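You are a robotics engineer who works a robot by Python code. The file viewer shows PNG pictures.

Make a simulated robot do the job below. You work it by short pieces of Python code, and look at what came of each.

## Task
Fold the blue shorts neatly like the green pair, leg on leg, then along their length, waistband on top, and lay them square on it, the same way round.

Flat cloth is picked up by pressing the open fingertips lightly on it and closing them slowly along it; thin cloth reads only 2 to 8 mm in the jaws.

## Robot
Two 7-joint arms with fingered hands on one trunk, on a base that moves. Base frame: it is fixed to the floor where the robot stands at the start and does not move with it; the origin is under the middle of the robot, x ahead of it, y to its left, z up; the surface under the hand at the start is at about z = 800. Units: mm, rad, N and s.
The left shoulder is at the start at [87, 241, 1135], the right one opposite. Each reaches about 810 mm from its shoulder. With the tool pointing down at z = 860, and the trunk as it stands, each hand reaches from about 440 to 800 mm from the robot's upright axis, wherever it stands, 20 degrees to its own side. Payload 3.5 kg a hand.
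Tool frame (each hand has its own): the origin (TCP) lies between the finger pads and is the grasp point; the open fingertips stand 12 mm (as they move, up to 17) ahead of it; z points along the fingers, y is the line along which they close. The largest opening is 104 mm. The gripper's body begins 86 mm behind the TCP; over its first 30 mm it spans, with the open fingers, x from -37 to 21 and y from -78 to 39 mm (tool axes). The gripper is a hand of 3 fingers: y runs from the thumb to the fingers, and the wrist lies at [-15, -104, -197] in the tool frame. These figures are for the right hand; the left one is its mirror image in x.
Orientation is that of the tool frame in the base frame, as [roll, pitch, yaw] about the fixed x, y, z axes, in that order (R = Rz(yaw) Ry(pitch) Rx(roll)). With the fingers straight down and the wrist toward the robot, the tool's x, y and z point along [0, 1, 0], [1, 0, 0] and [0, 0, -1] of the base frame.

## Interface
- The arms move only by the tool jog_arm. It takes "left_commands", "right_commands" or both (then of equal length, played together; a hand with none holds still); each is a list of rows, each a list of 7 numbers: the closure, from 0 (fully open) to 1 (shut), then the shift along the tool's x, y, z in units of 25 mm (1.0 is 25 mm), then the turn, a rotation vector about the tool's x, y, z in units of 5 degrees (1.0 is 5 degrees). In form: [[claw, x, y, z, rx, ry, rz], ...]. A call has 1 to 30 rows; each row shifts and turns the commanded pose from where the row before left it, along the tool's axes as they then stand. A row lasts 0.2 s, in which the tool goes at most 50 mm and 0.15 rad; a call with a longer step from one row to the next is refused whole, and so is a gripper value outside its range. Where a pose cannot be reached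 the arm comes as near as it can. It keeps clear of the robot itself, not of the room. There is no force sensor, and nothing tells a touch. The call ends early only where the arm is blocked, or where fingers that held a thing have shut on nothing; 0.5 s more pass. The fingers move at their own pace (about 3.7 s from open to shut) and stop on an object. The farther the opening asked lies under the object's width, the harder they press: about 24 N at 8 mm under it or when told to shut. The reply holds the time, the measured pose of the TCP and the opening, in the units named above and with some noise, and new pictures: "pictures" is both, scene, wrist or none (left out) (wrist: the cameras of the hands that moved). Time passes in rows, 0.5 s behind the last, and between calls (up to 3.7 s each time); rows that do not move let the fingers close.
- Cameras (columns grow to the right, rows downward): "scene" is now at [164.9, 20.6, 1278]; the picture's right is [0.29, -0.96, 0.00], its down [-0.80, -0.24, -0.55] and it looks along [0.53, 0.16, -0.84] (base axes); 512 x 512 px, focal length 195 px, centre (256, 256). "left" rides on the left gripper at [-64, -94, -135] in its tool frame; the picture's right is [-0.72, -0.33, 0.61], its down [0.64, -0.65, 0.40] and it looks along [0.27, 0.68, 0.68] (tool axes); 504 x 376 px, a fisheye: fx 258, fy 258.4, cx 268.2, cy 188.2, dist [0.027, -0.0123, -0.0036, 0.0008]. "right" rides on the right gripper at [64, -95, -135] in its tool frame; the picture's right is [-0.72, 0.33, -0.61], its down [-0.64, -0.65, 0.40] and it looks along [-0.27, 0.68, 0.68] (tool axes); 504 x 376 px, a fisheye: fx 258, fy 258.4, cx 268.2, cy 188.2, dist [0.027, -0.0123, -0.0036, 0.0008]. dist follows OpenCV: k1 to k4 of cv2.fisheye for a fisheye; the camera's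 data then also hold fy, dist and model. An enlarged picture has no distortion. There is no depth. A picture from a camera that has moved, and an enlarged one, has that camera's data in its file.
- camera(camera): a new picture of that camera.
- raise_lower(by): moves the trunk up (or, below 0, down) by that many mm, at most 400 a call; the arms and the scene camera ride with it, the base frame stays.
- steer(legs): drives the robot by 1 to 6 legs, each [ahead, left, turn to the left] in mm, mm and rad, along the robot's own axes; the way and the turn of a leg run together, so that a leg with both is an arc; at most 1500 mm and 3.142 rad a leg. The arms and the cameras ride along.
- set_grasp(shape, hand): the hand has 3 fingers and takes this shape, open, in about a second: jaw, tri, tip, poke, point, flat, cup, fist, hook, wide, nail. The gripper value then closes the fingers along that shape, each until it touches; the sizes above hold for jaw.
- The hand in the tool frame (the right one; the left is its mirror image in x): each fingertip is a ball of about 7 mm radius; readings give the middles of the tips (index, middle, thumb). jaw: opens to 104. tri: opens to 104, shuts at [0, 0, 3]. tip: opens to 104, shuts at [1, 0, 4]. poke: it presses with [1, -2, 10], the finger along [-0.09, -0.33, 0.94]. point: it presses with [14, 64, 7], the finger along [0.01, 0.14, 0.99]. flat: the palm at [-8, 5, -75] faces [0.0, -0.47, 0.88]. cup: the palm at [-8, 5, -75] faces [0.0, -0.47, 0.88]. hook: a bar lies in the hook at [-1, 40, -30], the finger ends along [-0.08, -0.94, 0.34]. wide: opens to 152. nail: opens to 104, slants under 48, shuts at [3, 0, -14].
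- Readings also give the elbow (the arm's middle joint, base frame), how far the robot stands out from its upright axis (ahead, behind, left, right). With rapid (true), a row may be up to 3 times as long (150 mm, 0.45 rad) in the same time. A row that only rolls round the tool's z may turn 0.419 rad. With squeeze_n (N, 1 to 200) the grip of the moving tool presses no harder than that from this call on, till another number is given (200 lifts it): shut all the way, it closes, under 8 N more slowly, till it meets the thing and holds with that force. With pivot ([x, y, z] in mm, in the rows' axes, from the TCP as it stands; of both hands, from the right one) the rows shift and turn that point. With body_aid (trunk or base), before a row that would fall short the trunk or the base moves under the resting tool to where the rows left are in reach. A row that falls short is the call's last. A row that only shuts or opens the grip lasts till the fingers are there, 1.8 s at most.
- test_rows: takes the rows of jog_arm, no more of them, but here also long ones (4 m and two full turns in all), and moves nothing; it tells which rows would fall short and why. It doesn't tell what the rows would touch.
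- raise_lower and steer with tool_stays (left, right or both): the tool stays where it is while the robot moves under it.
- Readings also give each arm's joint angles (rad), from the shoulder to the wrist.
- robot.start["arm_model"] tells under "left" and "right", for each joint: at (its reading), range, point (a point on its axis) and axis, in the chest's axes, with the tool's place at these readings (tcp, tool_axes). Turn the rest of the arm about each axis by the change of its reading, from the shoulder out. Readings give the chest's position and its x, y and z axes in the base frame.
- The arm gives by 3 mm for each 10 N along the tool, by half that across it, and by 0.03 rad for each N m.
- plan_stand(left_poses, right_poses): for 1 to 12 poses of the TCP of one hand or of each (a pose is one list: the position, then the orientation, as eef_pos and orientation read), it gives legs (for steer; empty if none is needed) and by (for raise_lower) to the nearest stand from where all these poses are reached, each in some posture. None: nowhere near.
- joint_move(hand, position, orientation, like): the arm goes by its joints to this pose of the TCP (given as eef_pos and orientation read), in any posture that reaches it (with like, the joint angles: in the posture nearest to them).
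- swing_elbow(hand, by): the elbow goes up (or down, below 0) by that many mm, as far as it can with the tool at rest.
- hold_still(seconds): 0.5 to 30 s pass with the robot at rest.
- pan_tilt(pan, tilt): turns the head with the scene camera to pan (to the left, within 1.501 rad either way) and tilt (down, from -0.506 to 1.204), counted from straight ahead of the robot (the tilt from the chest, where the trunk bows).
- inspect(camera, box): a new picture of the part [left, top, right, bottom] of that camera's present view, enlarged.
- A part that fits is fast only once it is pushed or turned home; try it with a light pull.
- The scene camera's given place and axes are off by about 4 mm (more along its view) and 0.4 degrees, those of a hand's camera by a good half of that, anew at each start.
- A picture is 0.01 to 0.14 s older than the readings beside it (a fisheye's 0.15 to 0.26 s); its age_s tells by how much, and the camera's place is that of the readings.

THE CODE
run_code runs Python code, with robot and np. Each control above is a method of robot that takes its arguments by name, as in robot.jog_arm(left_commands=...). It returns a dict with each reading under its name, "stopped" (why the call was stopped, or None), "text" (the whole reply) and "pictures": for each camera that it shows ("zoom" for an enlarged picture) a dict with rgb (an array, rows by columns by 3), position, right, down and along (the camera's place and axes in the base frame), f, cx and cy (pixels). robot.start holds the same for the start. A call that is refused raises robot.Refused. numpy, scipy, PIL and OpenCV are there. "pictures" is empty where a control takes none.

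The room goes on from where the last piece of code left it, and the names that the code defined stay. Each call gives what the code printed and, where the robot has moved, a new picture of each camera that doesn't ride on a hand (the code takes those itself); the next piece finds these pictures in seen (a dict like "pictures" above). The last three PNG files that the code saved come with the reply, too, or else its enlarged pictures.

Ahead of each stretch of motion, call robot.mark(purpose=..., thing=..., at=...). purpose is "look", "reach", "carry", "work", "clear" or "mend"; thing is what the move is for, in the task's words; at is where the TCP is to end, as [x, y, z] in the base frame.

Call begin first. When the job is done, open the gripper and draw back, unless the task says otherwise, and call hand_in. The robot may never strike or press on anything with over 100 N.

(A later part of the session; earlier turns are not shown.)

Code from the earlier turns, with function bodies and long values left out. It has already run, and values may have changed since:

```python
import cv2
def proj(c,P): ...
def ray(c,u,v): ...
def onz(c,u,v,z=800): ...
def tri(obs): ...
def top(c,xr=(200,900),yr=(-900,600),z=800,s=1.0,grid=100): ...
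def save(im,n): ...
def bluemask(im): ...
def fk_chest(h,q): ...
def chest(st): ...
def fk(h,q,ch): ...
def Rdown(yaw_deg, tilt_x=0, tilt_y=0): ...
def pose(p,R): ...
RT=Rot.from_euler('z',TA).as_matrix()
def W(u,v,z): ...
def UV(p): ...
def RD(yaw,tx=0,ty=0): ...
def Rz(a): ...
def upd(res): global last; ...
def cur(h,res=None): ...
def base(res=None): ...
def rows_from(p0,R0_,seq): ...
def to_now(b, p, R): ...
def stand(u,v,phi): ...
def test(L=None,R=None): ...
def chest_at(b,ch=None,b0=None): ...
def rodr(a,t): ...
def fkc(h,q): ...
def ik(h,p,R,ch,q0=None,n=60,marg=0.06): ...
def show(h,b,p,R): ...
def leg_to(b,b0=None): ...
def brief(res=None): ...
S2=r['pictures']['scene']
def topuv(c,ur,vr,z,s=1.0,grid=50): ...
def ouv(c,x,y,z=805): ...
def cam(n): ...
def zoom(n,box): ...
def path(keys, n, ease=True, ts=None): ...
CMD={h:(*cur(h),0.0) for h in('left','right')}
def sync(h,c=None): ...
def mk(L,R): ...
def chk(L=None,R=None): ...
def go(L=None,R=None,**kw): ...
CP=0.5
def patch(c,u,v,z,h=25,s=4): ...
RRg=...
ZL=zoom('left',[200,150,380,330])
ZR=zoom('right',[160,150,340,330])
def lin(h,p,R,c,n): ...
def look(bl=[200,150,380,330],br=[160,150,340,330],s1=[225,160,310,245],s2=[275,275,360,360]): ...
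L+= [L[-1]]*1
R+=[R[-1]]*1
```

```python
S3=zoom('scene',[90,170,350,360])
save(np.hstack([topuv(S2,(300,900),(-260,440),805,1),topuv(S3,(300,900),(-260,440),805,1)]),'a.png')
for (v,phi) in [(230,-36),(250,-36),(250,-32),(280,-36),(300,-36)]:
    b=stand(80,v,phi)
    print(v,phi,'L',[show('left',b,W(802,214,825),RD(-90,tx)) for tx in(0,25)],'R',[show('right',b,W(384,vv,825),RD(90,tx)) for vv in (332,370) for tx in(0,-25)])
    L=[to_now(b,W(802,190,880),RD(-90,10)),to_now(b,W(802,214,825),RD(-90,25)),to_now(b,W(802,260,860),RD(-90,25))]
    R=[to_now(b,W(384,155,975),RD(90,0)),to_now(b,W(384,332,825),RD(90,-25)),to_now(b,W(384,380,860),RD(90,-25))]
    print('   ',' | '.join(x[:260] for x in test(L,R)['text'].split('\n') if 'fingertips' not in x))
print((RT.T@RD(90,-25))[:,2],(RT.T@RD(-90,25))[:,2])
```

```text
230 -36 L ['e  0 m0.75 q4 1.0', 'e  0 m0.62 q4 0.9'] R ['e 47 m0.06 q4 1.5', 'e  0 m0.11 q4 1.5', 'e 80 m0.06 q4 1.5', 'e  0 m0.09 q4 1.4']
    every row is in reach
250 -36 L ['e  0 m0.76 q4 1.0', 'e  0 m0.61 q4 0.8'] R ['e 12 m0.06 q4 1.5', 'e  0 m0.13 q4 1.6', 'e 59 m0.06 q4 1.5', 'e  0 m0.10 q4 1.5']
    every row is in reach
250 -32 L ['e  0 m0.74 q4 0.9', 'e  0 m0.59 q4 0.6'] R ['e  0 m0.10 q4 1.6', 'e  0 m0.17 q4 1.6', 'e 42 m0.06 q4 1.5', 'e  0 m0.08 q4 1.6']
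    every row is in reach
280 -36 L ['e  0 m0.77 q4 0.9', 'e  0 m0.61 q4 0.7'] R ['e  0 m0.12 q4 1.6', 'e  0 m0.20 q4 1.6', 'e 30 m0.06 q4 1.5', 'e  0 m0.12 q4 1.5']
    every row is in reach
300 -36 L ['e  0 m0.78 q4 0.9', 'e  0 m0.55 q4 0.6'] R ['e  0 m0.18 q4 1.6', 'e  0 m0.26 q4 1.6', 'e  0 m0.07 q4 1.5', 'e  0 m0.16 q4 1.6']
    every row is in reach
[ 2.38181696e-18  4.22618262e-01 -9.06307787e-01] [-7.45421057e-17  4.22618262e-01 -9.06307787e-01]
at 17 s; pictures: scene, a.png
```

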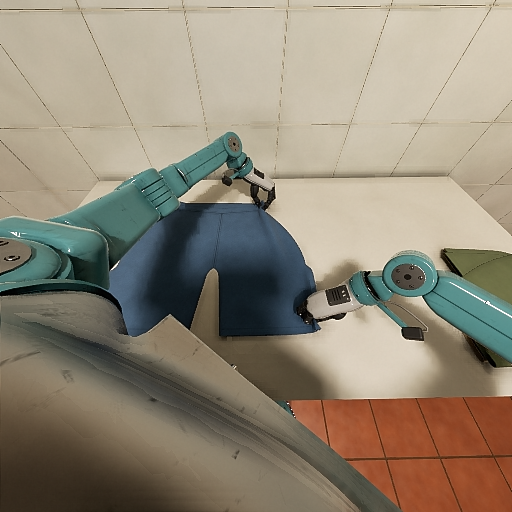

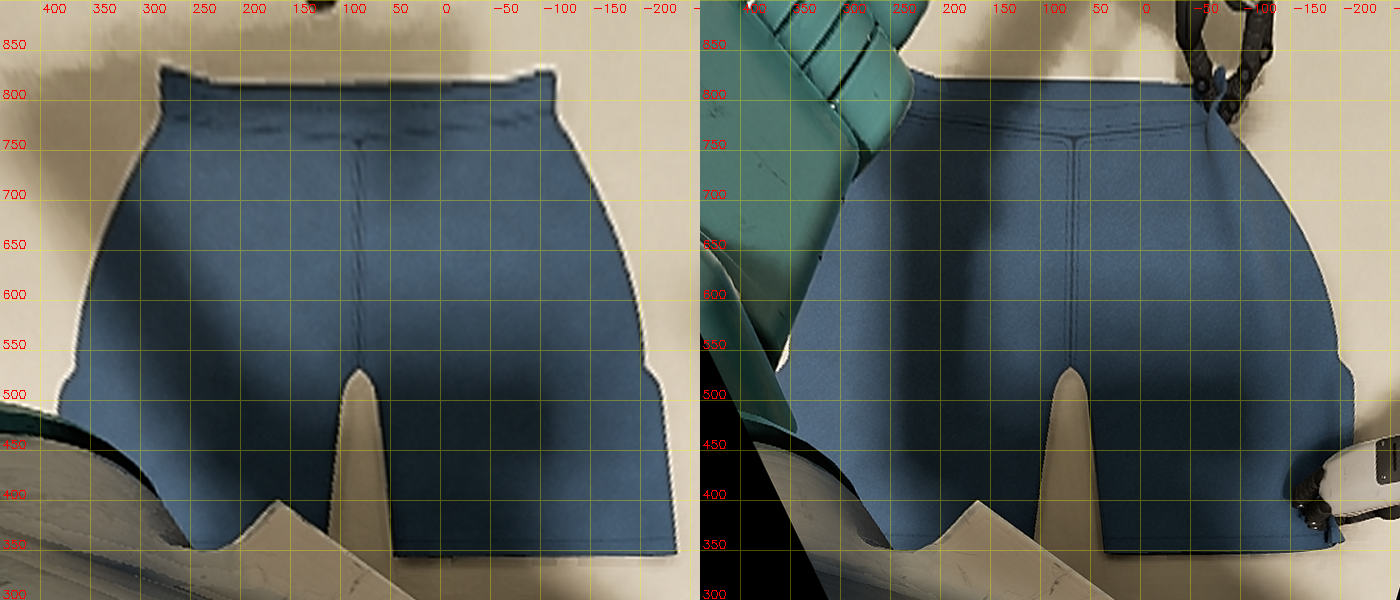

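```python
robot.mark(purpose='work',thing='fold the blue shorts leg on leg',at=[float(x) for x in W(384,309,825)])
L=path([CMD['left'],(W(802,-66,850),RD(-90),1),(W(802,-30,895),RD(-90,-4),1)],10,ts=[0,.5,1])
R=path([CMD['right'],(W(384,-164,890),RD(90),1),(W(384,-108,965),RD(90),1)],10,ts=[0,.5,1])
chk(L,R)
r=go(L,R)
save(cv2.resize(np.hstack([cam('left')['rgb'],cam('right')['rgb']]),None,fx=1.4,fy=1.4,interpolation=cv2.INTER_CUBIC),'a.png')
save(zoom('scene',[130,140,370,380])['rgb'],'b.png')
```

```text
left_commands 10 max step 13.3 deg 1.0
right_commands 10 max step 22.0 deg 0.5
every row is in reach
t 19.6 stopped None base uv [81.   9.1] -36.4 chest [137.7, -19.6, 1139.4] [0.8315, -0.5231, -0.1869]
  left uvz [802.3 -30.  894.9] y [ 0.004 -0.997  0.072] z [ 0.002 -0.072 -0.997] w 0.8 tips [[-9.0, 8.1, 4.9], [10.9, 7.1, 3.3], [-1.5, -7.2, 1.7]] q [1.203, 0.901, -0.696, 1.068, 1.656, -1.333, -0.981]
  right uvz [ 384.1 -107.9  965.3] y [ 0.002  1.    -0.004] z [ 0.002 -0.004 -1.   ] w 5.1 tips [[2.0, 10.6, 3.9], [-10.5, 8.3, 2.4], [-2.3, -5.2, 0.5]] q [1.656, 0.176, -1.379, 1.869, 1.85, -1.208, -0.555]
  err left [ 0.3 -0.  -0.1] [-0.1 -0.1  0.2]
  err right [0.1 0.1 0.3] [-0.2 -0.1 -0.1]
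["left joints allow a turn about the tool's z of: [0.524, -3.316]", "right joints allow a turn about the tool's z of: [0.873, -2.094]"]
at 20 s; pictures: scene, a.png, b.png
```

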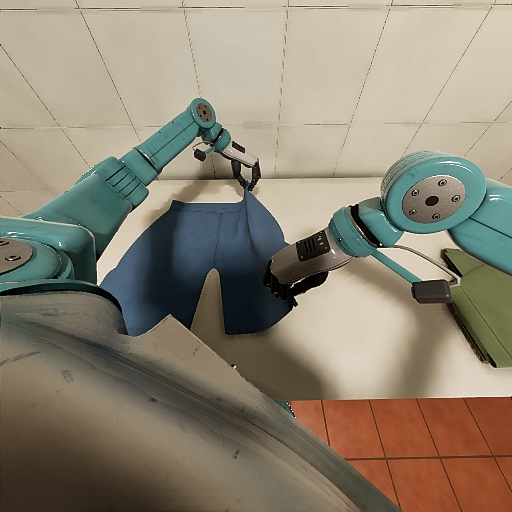

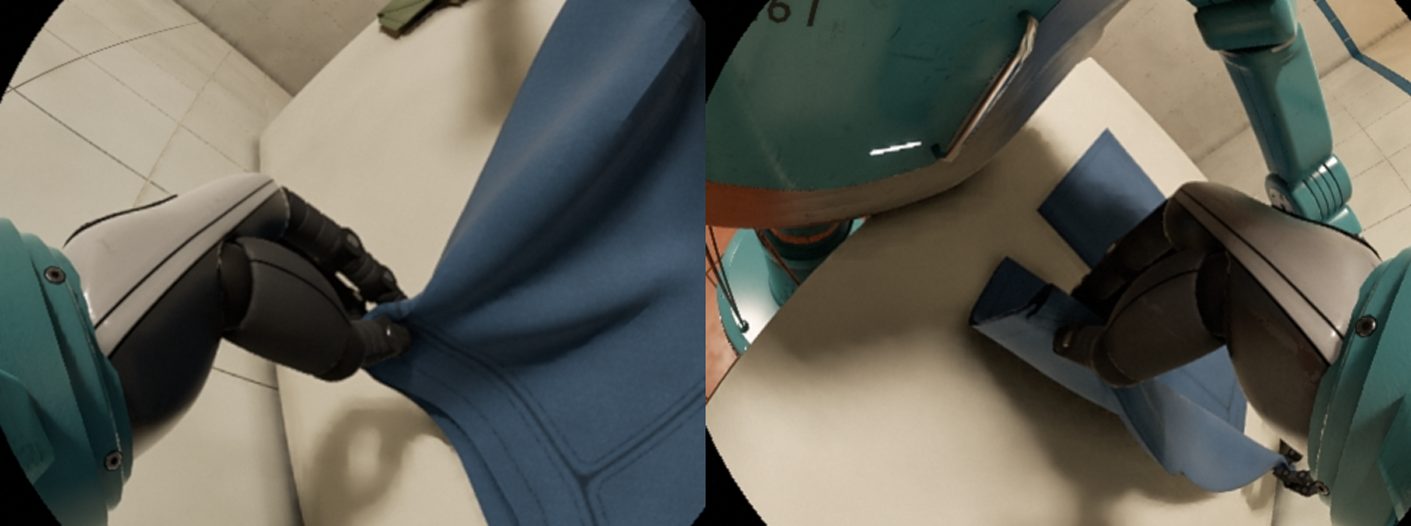

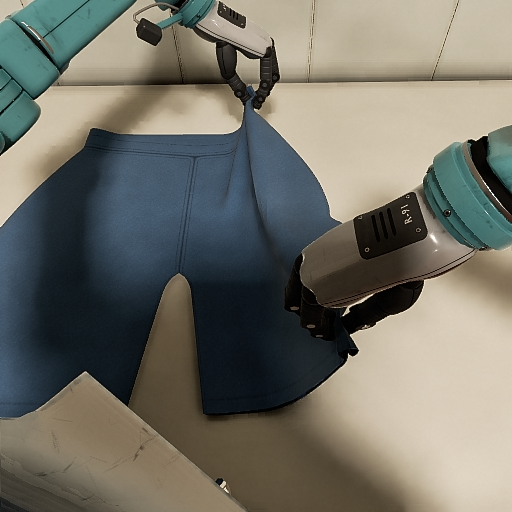

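```python
save(np.hstack([zoom('right',[170,170,440,376])['rgb'],zoom('left',[220,0,504,300])['rgb']]),'a.png')
save(np.hstack([zoom('right',[200,170,300,270])['rgb'],zoom('left',[230,170,330,270])['rgb']]),'b.png')
save(zoom('scene',[215,150,300,235])['rgb'],'c.png')
```

```text
at 20 s; pictures: a.png, b.png, c.png
```

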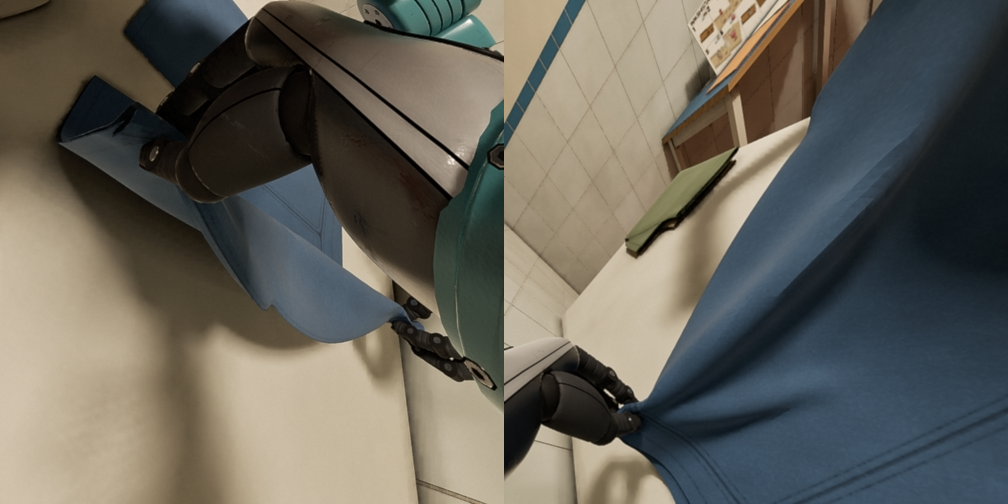

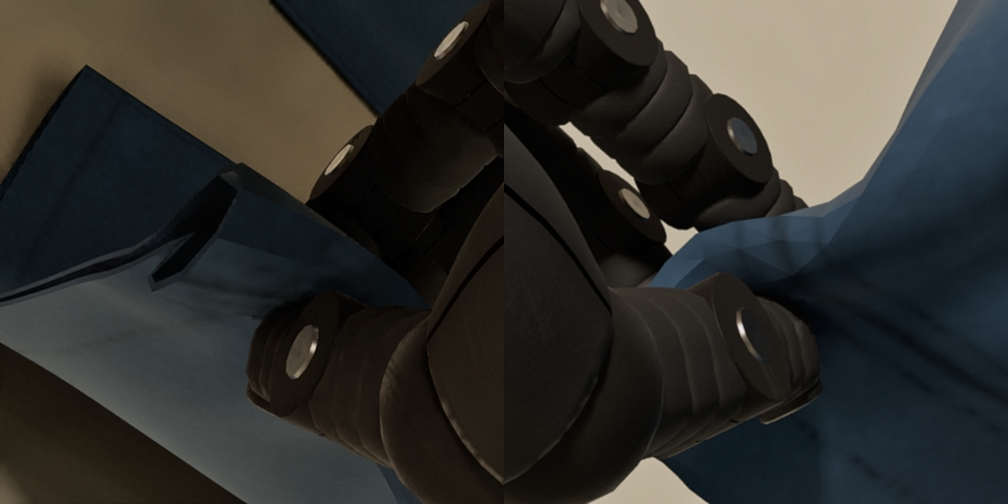

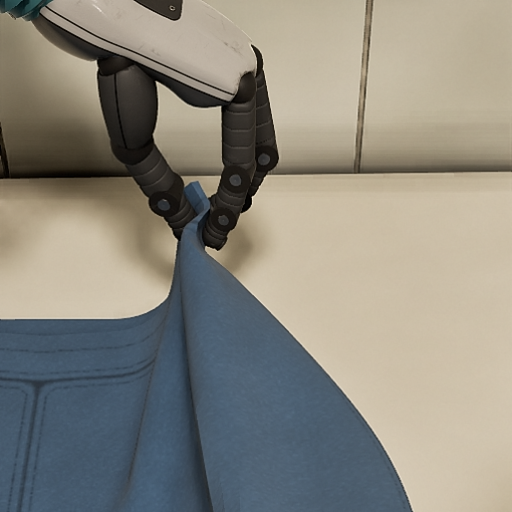

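```python
def ride(b,**kw):
    res=upd(robot.steer(legs=[leg_to(b)],**kw)); brief()
    for h in CMD: sync(h)
    return res
r=ride(stand(80,195,-36.4))
S4=r['pictures']['scene']
save(cv2.resize(np.hstack([cam('left')['rgb'],cam('right')['rgb']]),None,fx=1.4,fy=1.4,interpolation=cv2.INTER_CUBIC),'a.png')
save(zoom('scene',[130,140,370,380])['rgb'],'b.png')
```

```text
t 22.3 stopped None base uv [ 79.4 196.1] -36.3 chest [123.3, 165.2, 1139.4] [0.8316, -0.5231, -0.1868]
  left uvz [801.4 155.2 894.6] y [ 0.004 -0.997  0.072] z [ 0.002 -0.072 -0.997] w 0.8 tips [[-9.0, 8.1, 4.9], [10.9, 7.1, 3.3], [-1.5, -7.2, 1.7]] q [1.203, 0.901, -0.698, 1.066, 1.656, -1.333, -0.981]
  right uvz [383.2  77.6 964.9] y [ 0.002  1.    -0.002] z [ 0.002 -0.002 -1.   ] w 5.1 tips [[2.0, 10.6, 3.9], [-10.5, 8.3, 2.4], [-2.3, -5.2, 0.5]] q [1.655, 0.176, -1.381, 1.869, 1.85, -1.206, -0.555]
at 23 s; pictures: scene, a.png, b.png
```

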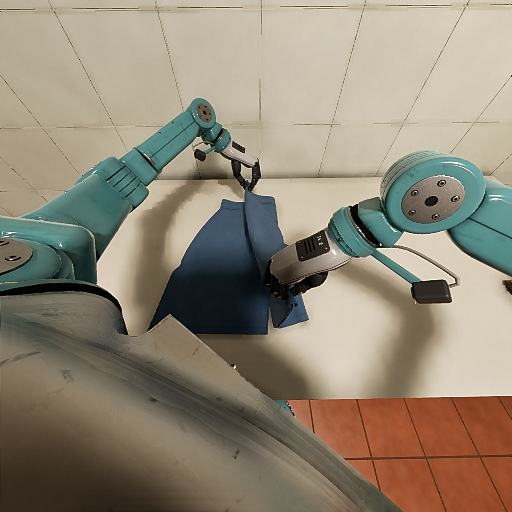

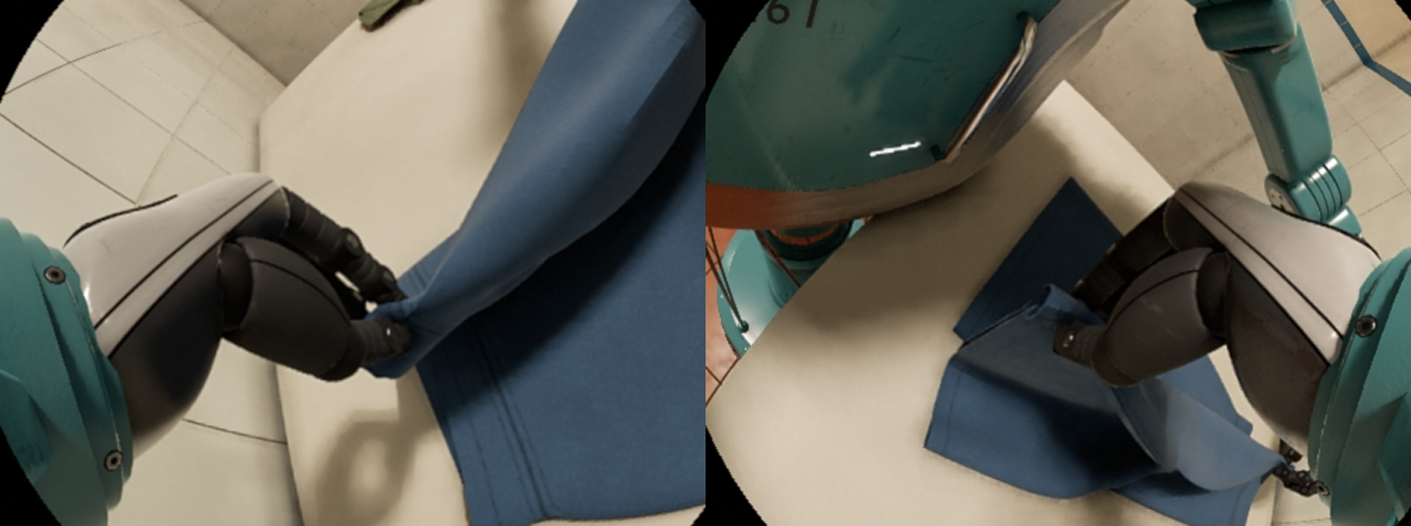

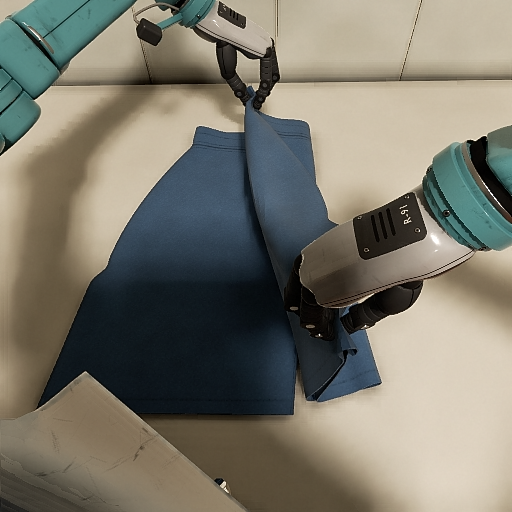

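```python
r=ride(stand(80,290,-36),tool_stays='left')
S5=r['pictures']['scene']
save(cv2.resize(np.hstack([cam('left')['rgb'],cam('right')['rgb']]),None,fx=1.4,fy=1.4,interpolation=cv2.INTER_CUBIC),'a.png')
Z5=zoom('scene',[170,140,390,360]);save(Z5['rgb'],'b.png')
save(topuv(Z5,(300,900),(-60,440),805,1.4),'c.png')
```

```text
t 26.4 stopped None base uv [ 77.8 290.5] -36.0 chest [117.0, 259.0, 1139.4] [0.8353, -0.517, -0.187]
  left uvz [800.6 156.  894.5] y [ 0.002 -0.997  0.072] z [ 0.    -0.072 -0.997] w 0.8 tips [[-9.0, 8.1, 4.9], [10.9, 7.1, 3.3], [-1.5, -7.2, 1.7]] q [1.337, 0.651, -0.763, 0.887, 1.529, -1.295, -0.929]
  right uvz [384.3 173.4 964.7] y [-0.005  1.    -0.002] z [ 0.002 -0.002 -1.   ] w 5.1 tips [[2.0, 10.6, 3.9], [-10.5, 8.3, 2.4], [-2.3, -5.2, 0.5]] q [1.655, 0.176, -1.381, 1.869, 1.85, -1.208, -0.555]
at 27 s; pictures: scene, a.png, b.png, c.png
```

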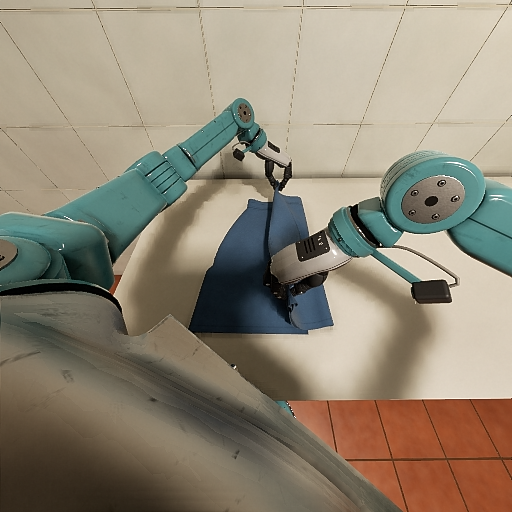

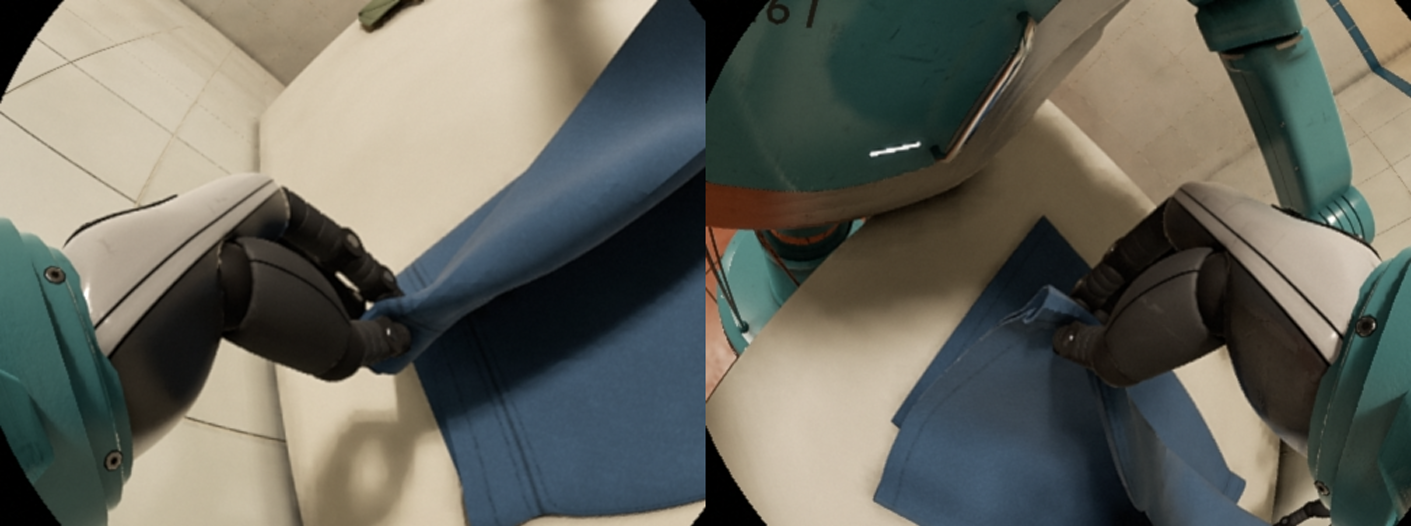

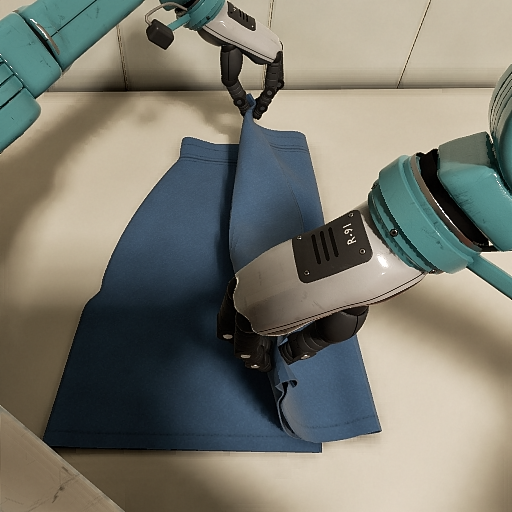

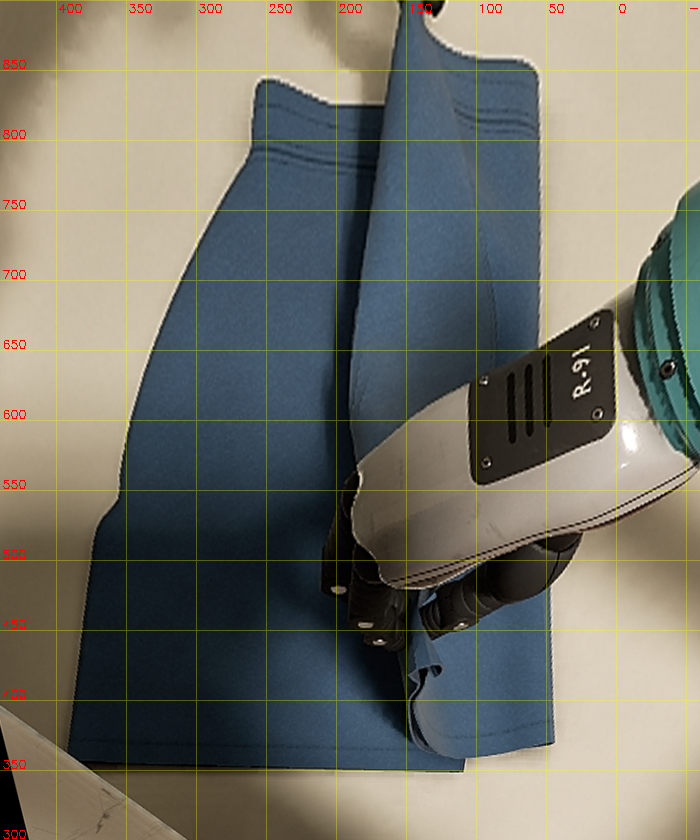

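```python
R5=cam('right');L5=cam('left')
save(np.hstack([topuv(R5,(300,600),(0,440),805,1.5),cv2.resize(topuv(L5,(650,900),(20,320),810,1.8),(540,450))]),'a.png')
b=base()
for tx in (0,10,20,30,40):
    print(tx,'R',[show('right',b,W(386,vv,zz),RD(90,tx)) for vv,zz in ((338,828),(370,870))],'L',[show('left',b,W(802,vv,zz),RD(-90,-tx)) for vv,zz in ((220,835),(270,880))])
for tx in (0,15,25):
    L=path([CMD['left'],(W(802,198,872),RD(-90,-25),1),(W(802,220,835),RD(-90,-35),1)],14,ts=[0,.6,1])
    R=path([CMD['right'],(W(385,290,905),RD(90,tx*.6),1),(W(386,338,828),RD(90,tx),1)],14,ts=[0,.6,1])
    chk(L+[(W(802,270,880),RD(-90,-35),1)],R+[(W(386,375,860),RD(90,tx),1)])
```

```text
0 R ['e  0 m0.13 q4 1.6', 'e 24 m0.06 q4 1.6'] L ['e  0 m0.76 q4 0.9', 'e  0 m0.69 q4 1.0']
10 R ['e 26 m0.06 q4 1.5', 'e 63 m0.06 q4 1.6'] L ['e  0 m0.78 q4 0.9', 'e  0 m0.71 q4 1.0']
20 R ['e 82 m0.06 q4 1.5', 'e112 m0.06 q4 1.5'] L ['e  0 m0.76 q4 0.9', 'e  0 m0.69 q4 1.0']
30 R ['e127 m0.06 q4 1.5', 'e145 m0.06 q4 1.6'] L ['e  0 m0.70 q4 0.8', 'e  0 m0.64 q4 0.9']
40 R ['e156 m0.06 q4 1.5', 'e201 m0.06 q4 1.5'] L ['e  0 m0.61 q4 0.7', 'e  0 m0.57 q4 0.8']
left_commands 15 max step 67.3 deg 3.2
right_commands 15 max step 48.9 deg 0.1
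every row is in reach
left_commands 15 max step 67.3 deg 3.2
right_commands 15 max step 48.9 deg 1.3
right hand would fall short: row 13, 14, 15 (row 13: joint 2 at its end (1 is at the shoulder); short by 9.0 mm and 0.017 rad; no clear posture reaches the last pose from here; it does with the base -71.0 mm ahead and 71.0 to the left; it does with the tool turned by [0.262, 0.017, 0.0] rad about the base axes; with body_aid the robot looks for a place from which the rows are in reach)
left_commands 15 max step 67.3 deg 3.2
right_commands 15 max step 48.9 deg 2.3
right hand would fall short: row 10, 11, 12, 13, 14, 15 (row 10: joint 2 at its end (1 is at the shoulder); short by 5.0 mm and 0.017 rad; no clear posture reaches the last pose from here; it does with the base -71.0 mm ahead and 71.0 to the left; it does with the tool turned by [0.524, 0.035, 0.0] rad about the base axes; with body_aid the robot looks for a place from which the rows are in reach)
at 27 s; pictures: scene, a.png
```

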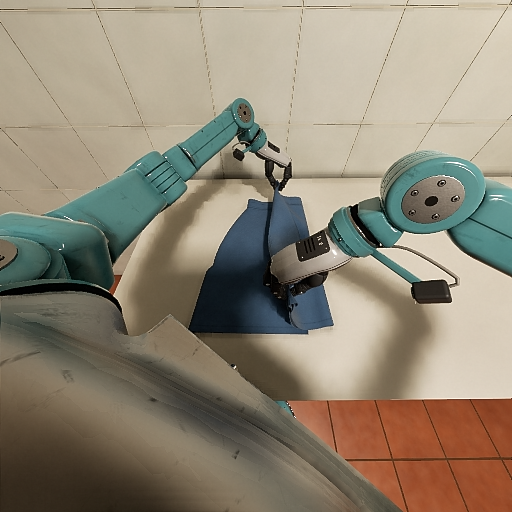

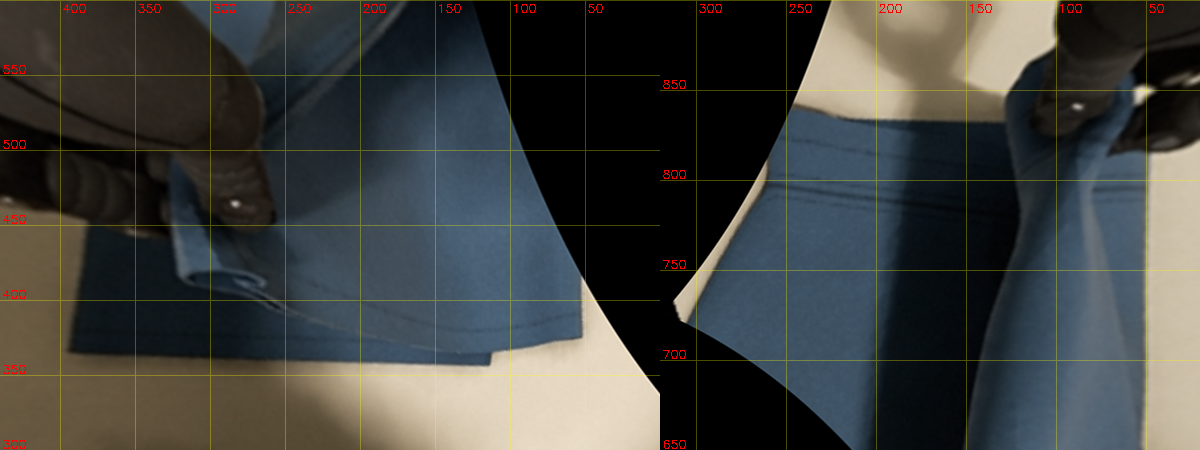

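```python
robot.mark(purpose='work',thing='fold the blue shorts leg on leg',at=[float(x) for x in W(394,336,832)])
L=path([CMD['left'],(W(807,194,873),RD(-90,-28),1),(W(811,216,838),RD(-90,-36),1)],14,ts=[0,.6,1])
R=path([CMD['right'],(W(390,286,910),RD(90),1),(W(393,334,834),RD(90),1)],14,ts=[0,.6,1])
chk(L,R)
r=go(L,R)
save(cv2.resize(np.hstack([cam('left')['rgb'],cam('right')['rgb']]),None,fx=1.4,fy=1.4,interpolation=cv2.INTER_CUBIC),'a.png')
Z6=zoom('scene',[160,150,360,350]);save(Z6['rgb'],'b.png')
save(topuv(Z6,(300,900),(-60,440),808,1.4),'c.png')
```

```text
left_commands 14 max step 8.1 deg 3.6
right_commands 14 max step 18.4 deg 0.1
every row is in reach
t 30.5 stopped None base uv [ 77.8 290.6] -36.0 chest [117.3, 259.3, 1139.4] [0.8353, -0.517, -0.1871]
  left uvz [810.8 216.2 837.5] y [ 0.002 -0.811  0.585] z [ 0.002 -0.585 -0.811] w 0.6 tips [[-9.0, 8.1, 4.9], [11.6, 7.3, 3.9], [-0.4, -6.5, 1.5]] q [0.991, 0.686, -0.34, 0.641, 2.009, -1.285, -1.604]
  right uvz [393.2 334.7 834.1] y [ 0.002  1.    -0.002] z [-0.002 -0.002 -1.   ] w 5.1 tips [[2.0, 10.6, 3.9], [-10.5, 8.3, 2.4], [-2.3, -5.2, 0.5]] q [1.356, -0.272, -1.613, 1.569, 1.431, -1.038, -0.419]
  err left [-0.2  0.2 -0.5] [ 0.2 -0.1  0.2]
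  err right [0.2 0.7 0.1] [-0.1  0.1 -0.1]
["left joints allow a turn about the tool's z of: [0.0, -0.698]", "right joints allow a turn about the tool's z of: [0.175, -0.349]"]
at 31 s; pictures: scene, a.png, b.png, c.png
```

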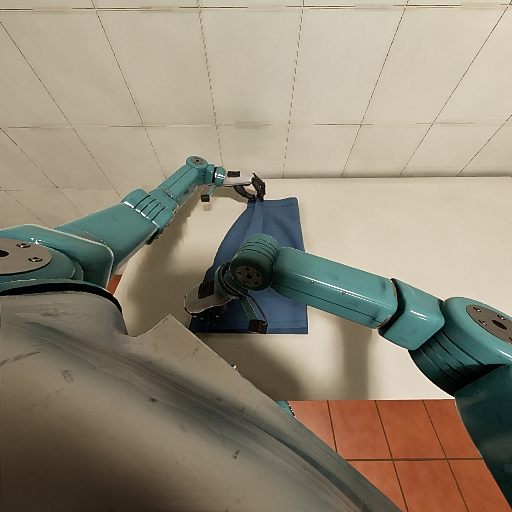

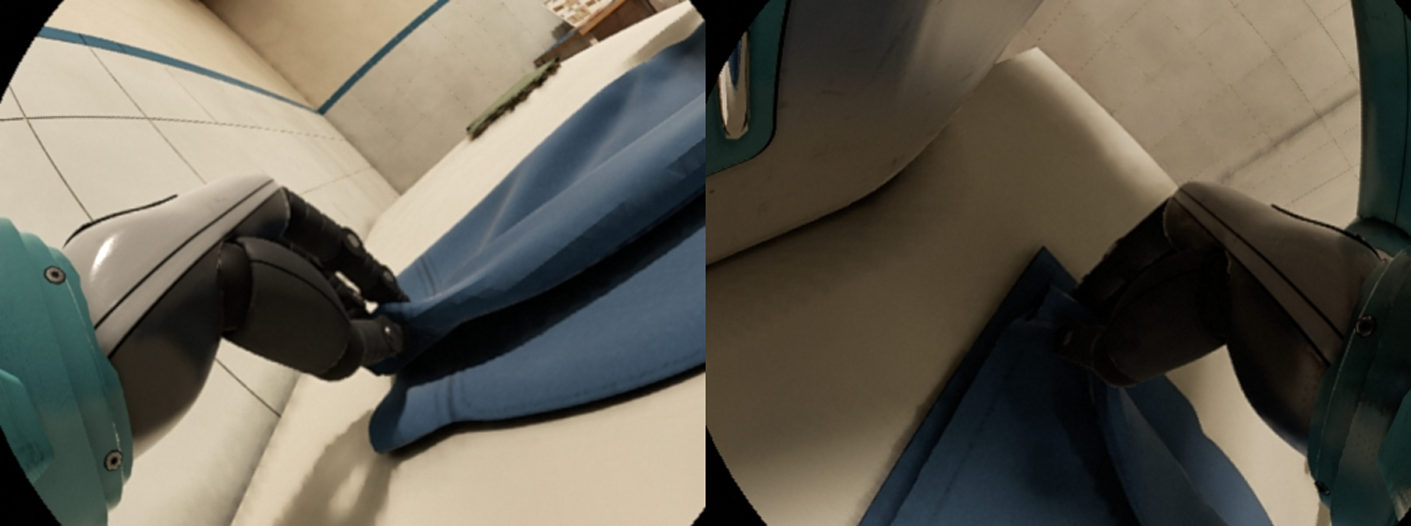

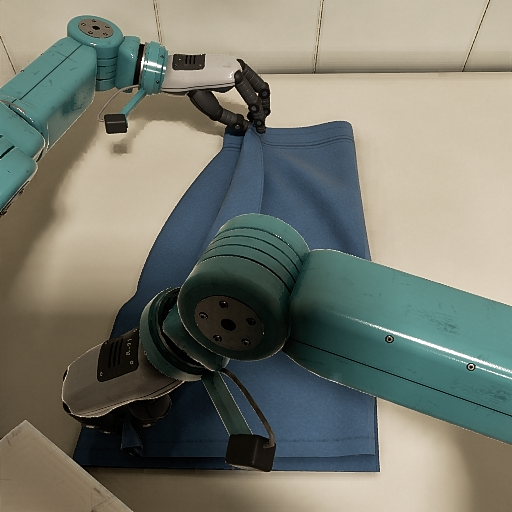

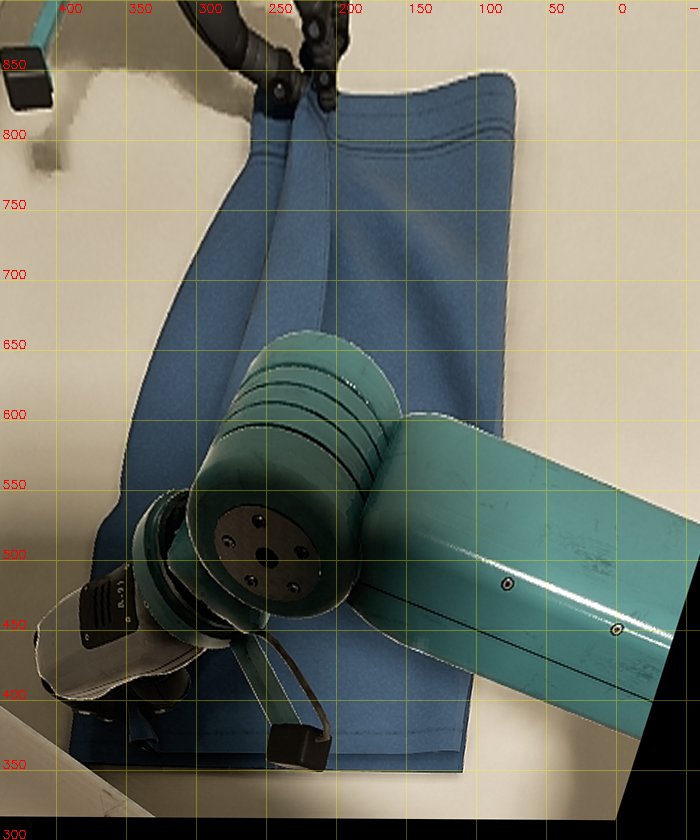

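```python
def gam(im,g=0.6): return (255*(im/255.)**g).astype(np.uint8)
Zw=zoom('scene',[230,165,315,250]);Zh=zoom('scene',[180,280,265,365])
save(np.hstack([gam(Zw['rgb']),gam(Zh['rgb'])]),'a.png')
save(np.hstack([gam(zoom('left',[220,170,380,330])['rgb']),gam(zoom('right',[160,160,320,320])['rgb'],0.45)]),'b.png')
```

```text
at 31 s; pictures: a.png, b.png
```

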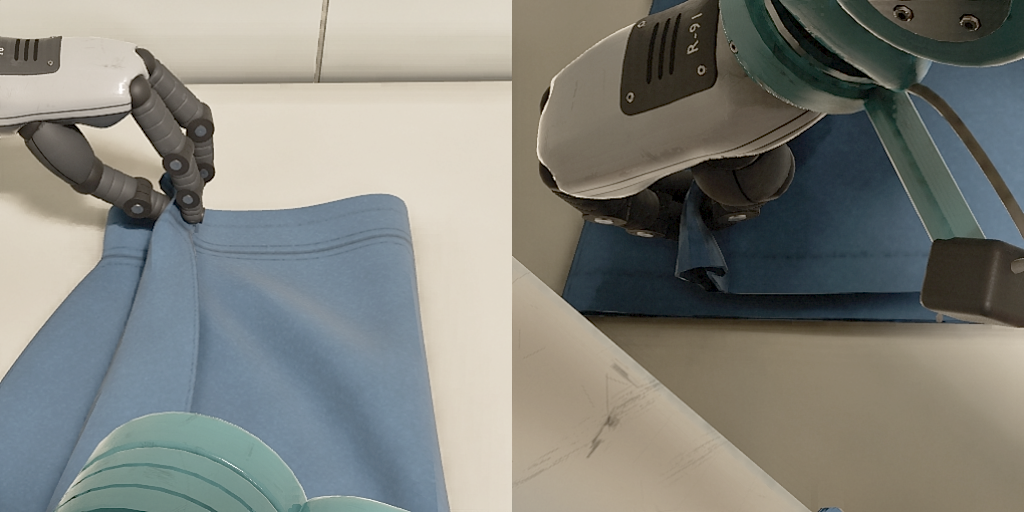

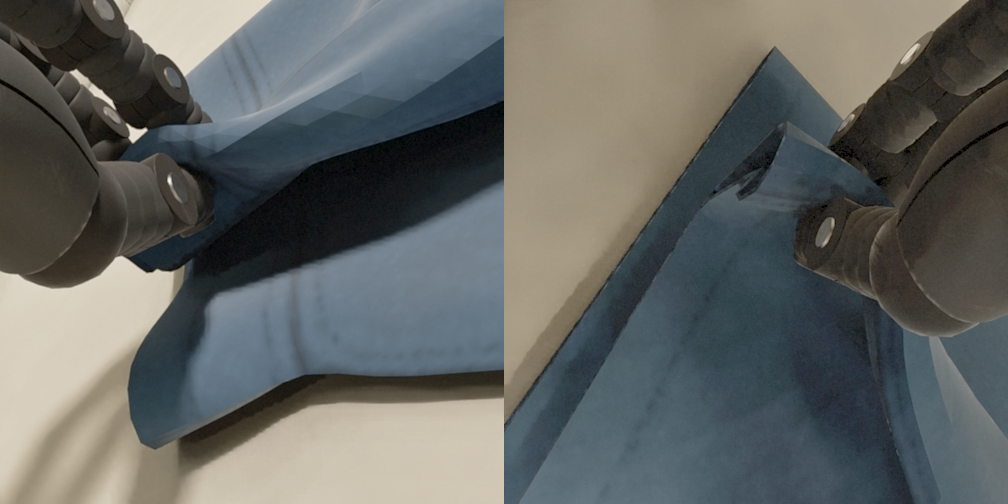

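```python
for z in (810,820,830):
    print(z,'fold',ouv(Zw,411,225,z).round(),ouv(Zw,413,255,z).round(),ouv(Zw,432,420,z).round(),'bottom corner',ouv(Zw,108,215,z).round(),ouv(Zw,102,258,z).round(),'stitch top',ouv(Zw,230,256,z).round(),ouv(Zw,390,240,z).round())
print('TCP px',proj(Zw,cur('left')[0]),proj(Zh,cur('right')[0]))
for z in (805,815,825):
    print(z,'hem',ouv(Zh,725-512,293,z).round(),ouv(Zh,915-512,292,z).round(),'bottom',ouv(Zh,725-512,318,z).round(),ouv(Zh,915-512,322,z).round())
save(gam(zoom('scene',[270,180,320,230])['rgb']),'a.png')
```

```text
810 fold [816.  72. 810.] [788.  74. 810.] [655.  82. 810.] bottom corner [827. 259. 810.] [787. 262. 810.] stitch top [788. 185. 810.] [802.  87. 810.]
820 fold [803.  75. 820.] [776.  78. 820.] [646.  85. 820.] bottom corner [814. 258. 820.] [775. 261. 820.] stitch top [776. 186. 820.] [790.  90. 820.]
830 fold [791.  79. 830.] [765.  81. 830.] [637.  88. 830.] bottom corner [801. 258. 830.] [763. 260. 830.] stitch top [764. 187. 830.] [778.  93. 830.]
TCP px [177.68493571 194.13921969] [192.00741142 193.14949534]
805 hem [363. 328. 805.] [363. 253. 805.] bottom [354. 327. 805.] [352. 253. 805.]
815 hem [361. 326. 815.] [361. 253. 815.] bottom [351. 325. 815.] [349. 252. 815.]
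825 hem [358. 324. 825.] [358. 252. 825.] bottom [349. 323. 825.] [347. 252. 825.]
at 31 s; pictures: a.png
```

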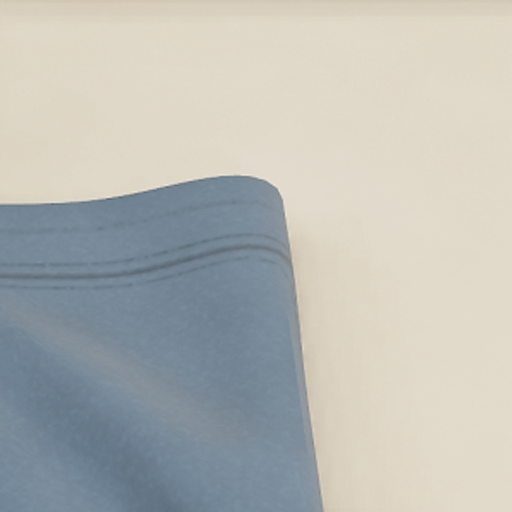

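```python
L=path([CMD['left'],(W(806,208,834),RD(-90,-36),1)],4)
R=path([CMD['right'],(W(386,335,827),RD(90,-3),1)],4)
L+=path([L[-1],(W(806,208,836),RD(-90,-36),0.72)],5,ease=False,ts=[0,1])
R+=path([R[-1],(W(386,337,829),RD(90,-8),0.68)],5,ease=False,ts=[0,1])
chk(L,R)
r=go(L,R)
Z7=zoom('scene',[160,150,360,350]);save(gam(Z7['rgb'],.8),'a.png')
save(np.hstack([gam(zoom('left',[200,100,460,360])['rgb']),gam(zoom('right',[130,116,390,376])['rgb'],0.45)]),'b.png')
```

```text
left_commands 9 max step 3.1 deg 0.0
right_commands 9 max step 3.0 deg 1.0
every row is in reach
t 33.0 stopped None base uv [ 77.8 290.6] -36.0 chest [117.1, 259.3, 1139.4] [0.8353, -0.517, -0.187]
  left uvz [806.2 208.7 835.7] y [ 0.002 -0.811  0.585] z [ 0.002 -0.585 -0.811] w 28.7 tips [[-5.9, 22.2, 3.7], [10.9, 22.4, 3.9], [0.4, -23.1, 2.7]] q [0.965, 0.682, -0.335, 0.693, 2.005, -1.255, -1.58]
  right uvz [385.7 336.9 829.5] y [0.003 0.991 0.135] z [ 0.002  0.135 -0.991] w 32.5 tips [[6.5, 22.7, 3.2], [-11.0, 23.9, 4.3], [0.1, -24.4, 3.3]] q [1.276, -0.183, -1.599, 1.628, 1.44, -0.944, -0.496]
  err left [ 0.2  0.7 -0.3] [ 0.2 -0.1  0.2]
  err right [-0.3 -0.1  0.5] [-0.2 -0.1 -0.2]
["left joints allow a turn about the tool's z of: [0.175, -0.698]", "right joints allow a turn about the tool's z of: [0.175, -0.698]"]
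at 33 s; pictures: scene, a.png, b.png
```

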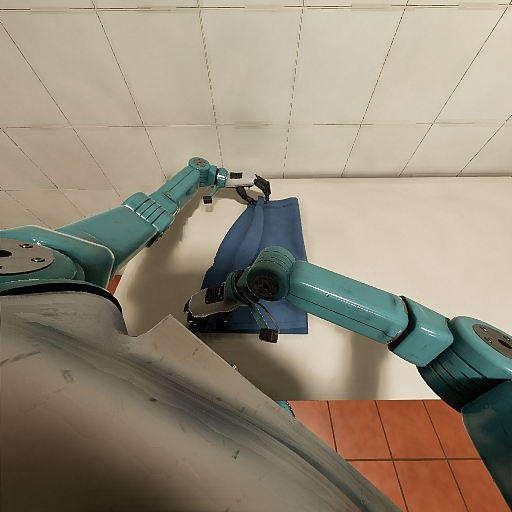

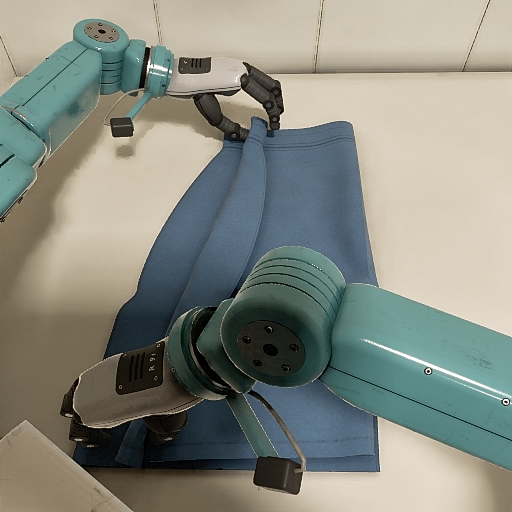

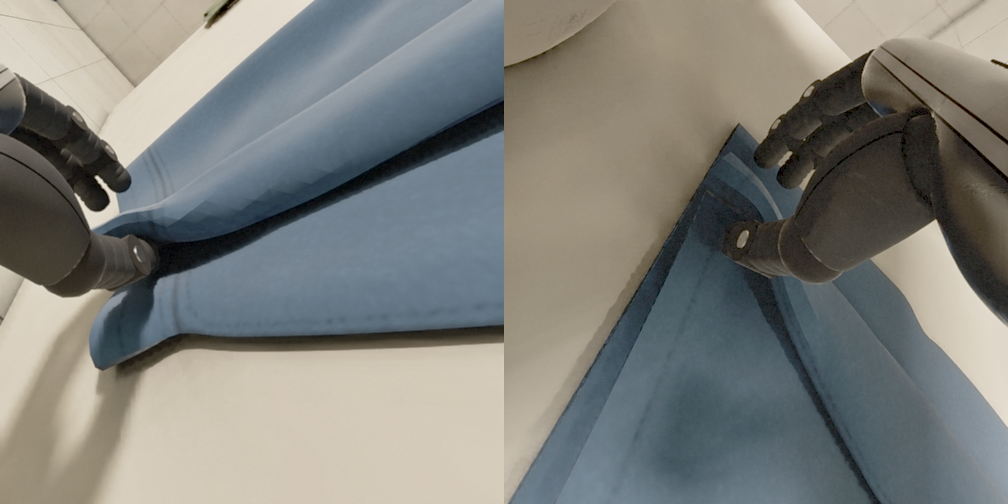

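```python
robot.mark(purpose='clear',thing='side seam of the blue shorts',at=[float(x) for x in W(395,400,842)])
L=path([CMD['left'],(W(802,245,840),RD(-90,-18),0.72),(W(798,290,846),RD(-90,-5),0.72)],9,ts=[0,.5,1])
R=path([CMD['right'],(W(392,368,834),RD(90,-16),0.68),(W(400,408,840),RD(90,-22),0.68)],9,ts=[0,.5,1])
chk(L,R)
r=go(L,R)
Z7=zoom('scene',[160,150,360,350]);save(gam(Z7['rgb'],.8),'a.png')
save(cv2.resize(np.hstack([cam('left')['rgb'],gam(cam('right')['rgb'],.5)]),None,fx=1.4,fy=1.4,interpolation=cv2.INTER_CUBIC),'b.png')
```

```text
left_commands 9 max step 12.0 deg 4.9
right_commands 9 max step 10.7 deg 2.2
every row is in reach
t 35.3 stopped None base uv [ 77.8 290.6] -36.0 chest [117.0, 259.4, 1139.7] [0.8353, -0.5171, -0.1867]
  left uvz [797.8 290.6 845.6] y [ 0.003 -0.996  0.085] z [-0.003 -0.085 -0.996] w 28.9 tips [[-5.9, 22.2, 3.7], [10.9, 22.4, 3.9], [-0.2, -22.2, 3.6]] q [1.033, 0.935, -0.604, 1.051, 1.696, -1.293, -1.117]
  right uvz [399.9 408.4 839.8] y [0.002 0.928 0.373] z [-0.003  0.373 -0.928] w 32.7 tips [[5.8, 23.5, 4.2], [-11.0, 23.9, 4.3], [0.1, -24.4, 3.3]] q [1.11, -0.297, -1.545, 1.44, 1.532, -0.826, -0.721]
  err left [-0.2  0.6 -0.4] [0.1 0.2 0.2]
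  err right [-0.1  0.4 -0.2] [-0.1  0.2 -0. ]
["left joints allow a turn about the tool's z of: [0.524, -3.491]", "right joints allow a turn about the tool's z of: [0.349, -0.349]"]
at 35 s; pictures: scene, a.png, b.png
```

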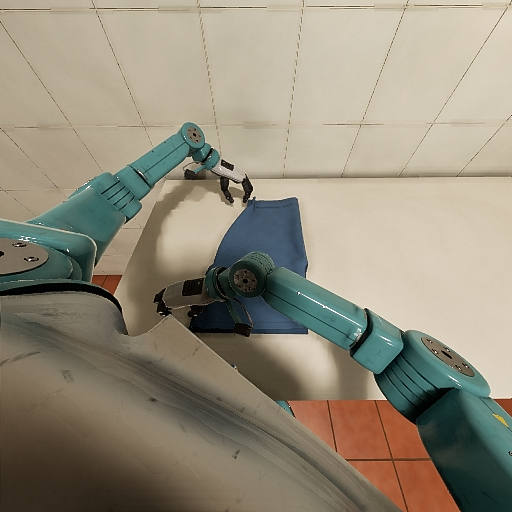

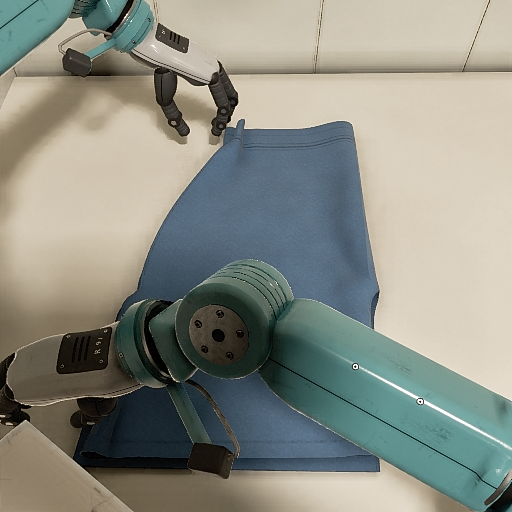

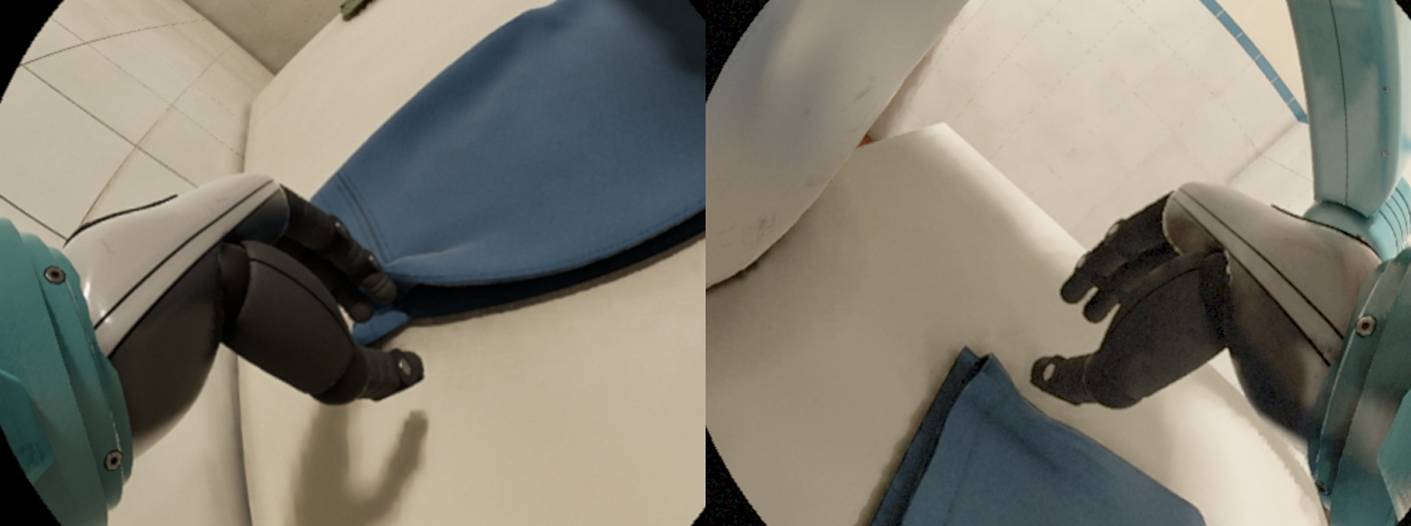

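```python
Zw=zoom('scene',[225,170,310,255])
save(np.hstack([gam(Zw['rgb'],.8),gam(zoom('scene',[230,180,275,225])['rgb'],.8)]),'a.png')
save(np.hstack([gam(zoom('left',[220,150,360,290])['rgb']),gam(zoom('right',[120,220,276,376])['rgb'],0.5)]),'b.png')
save(topuv(Z7,(300,900),(-60,440),810,1.4),'c.png')
```

```text
at 35 s; pictures: a.png, b.png, c.png
```

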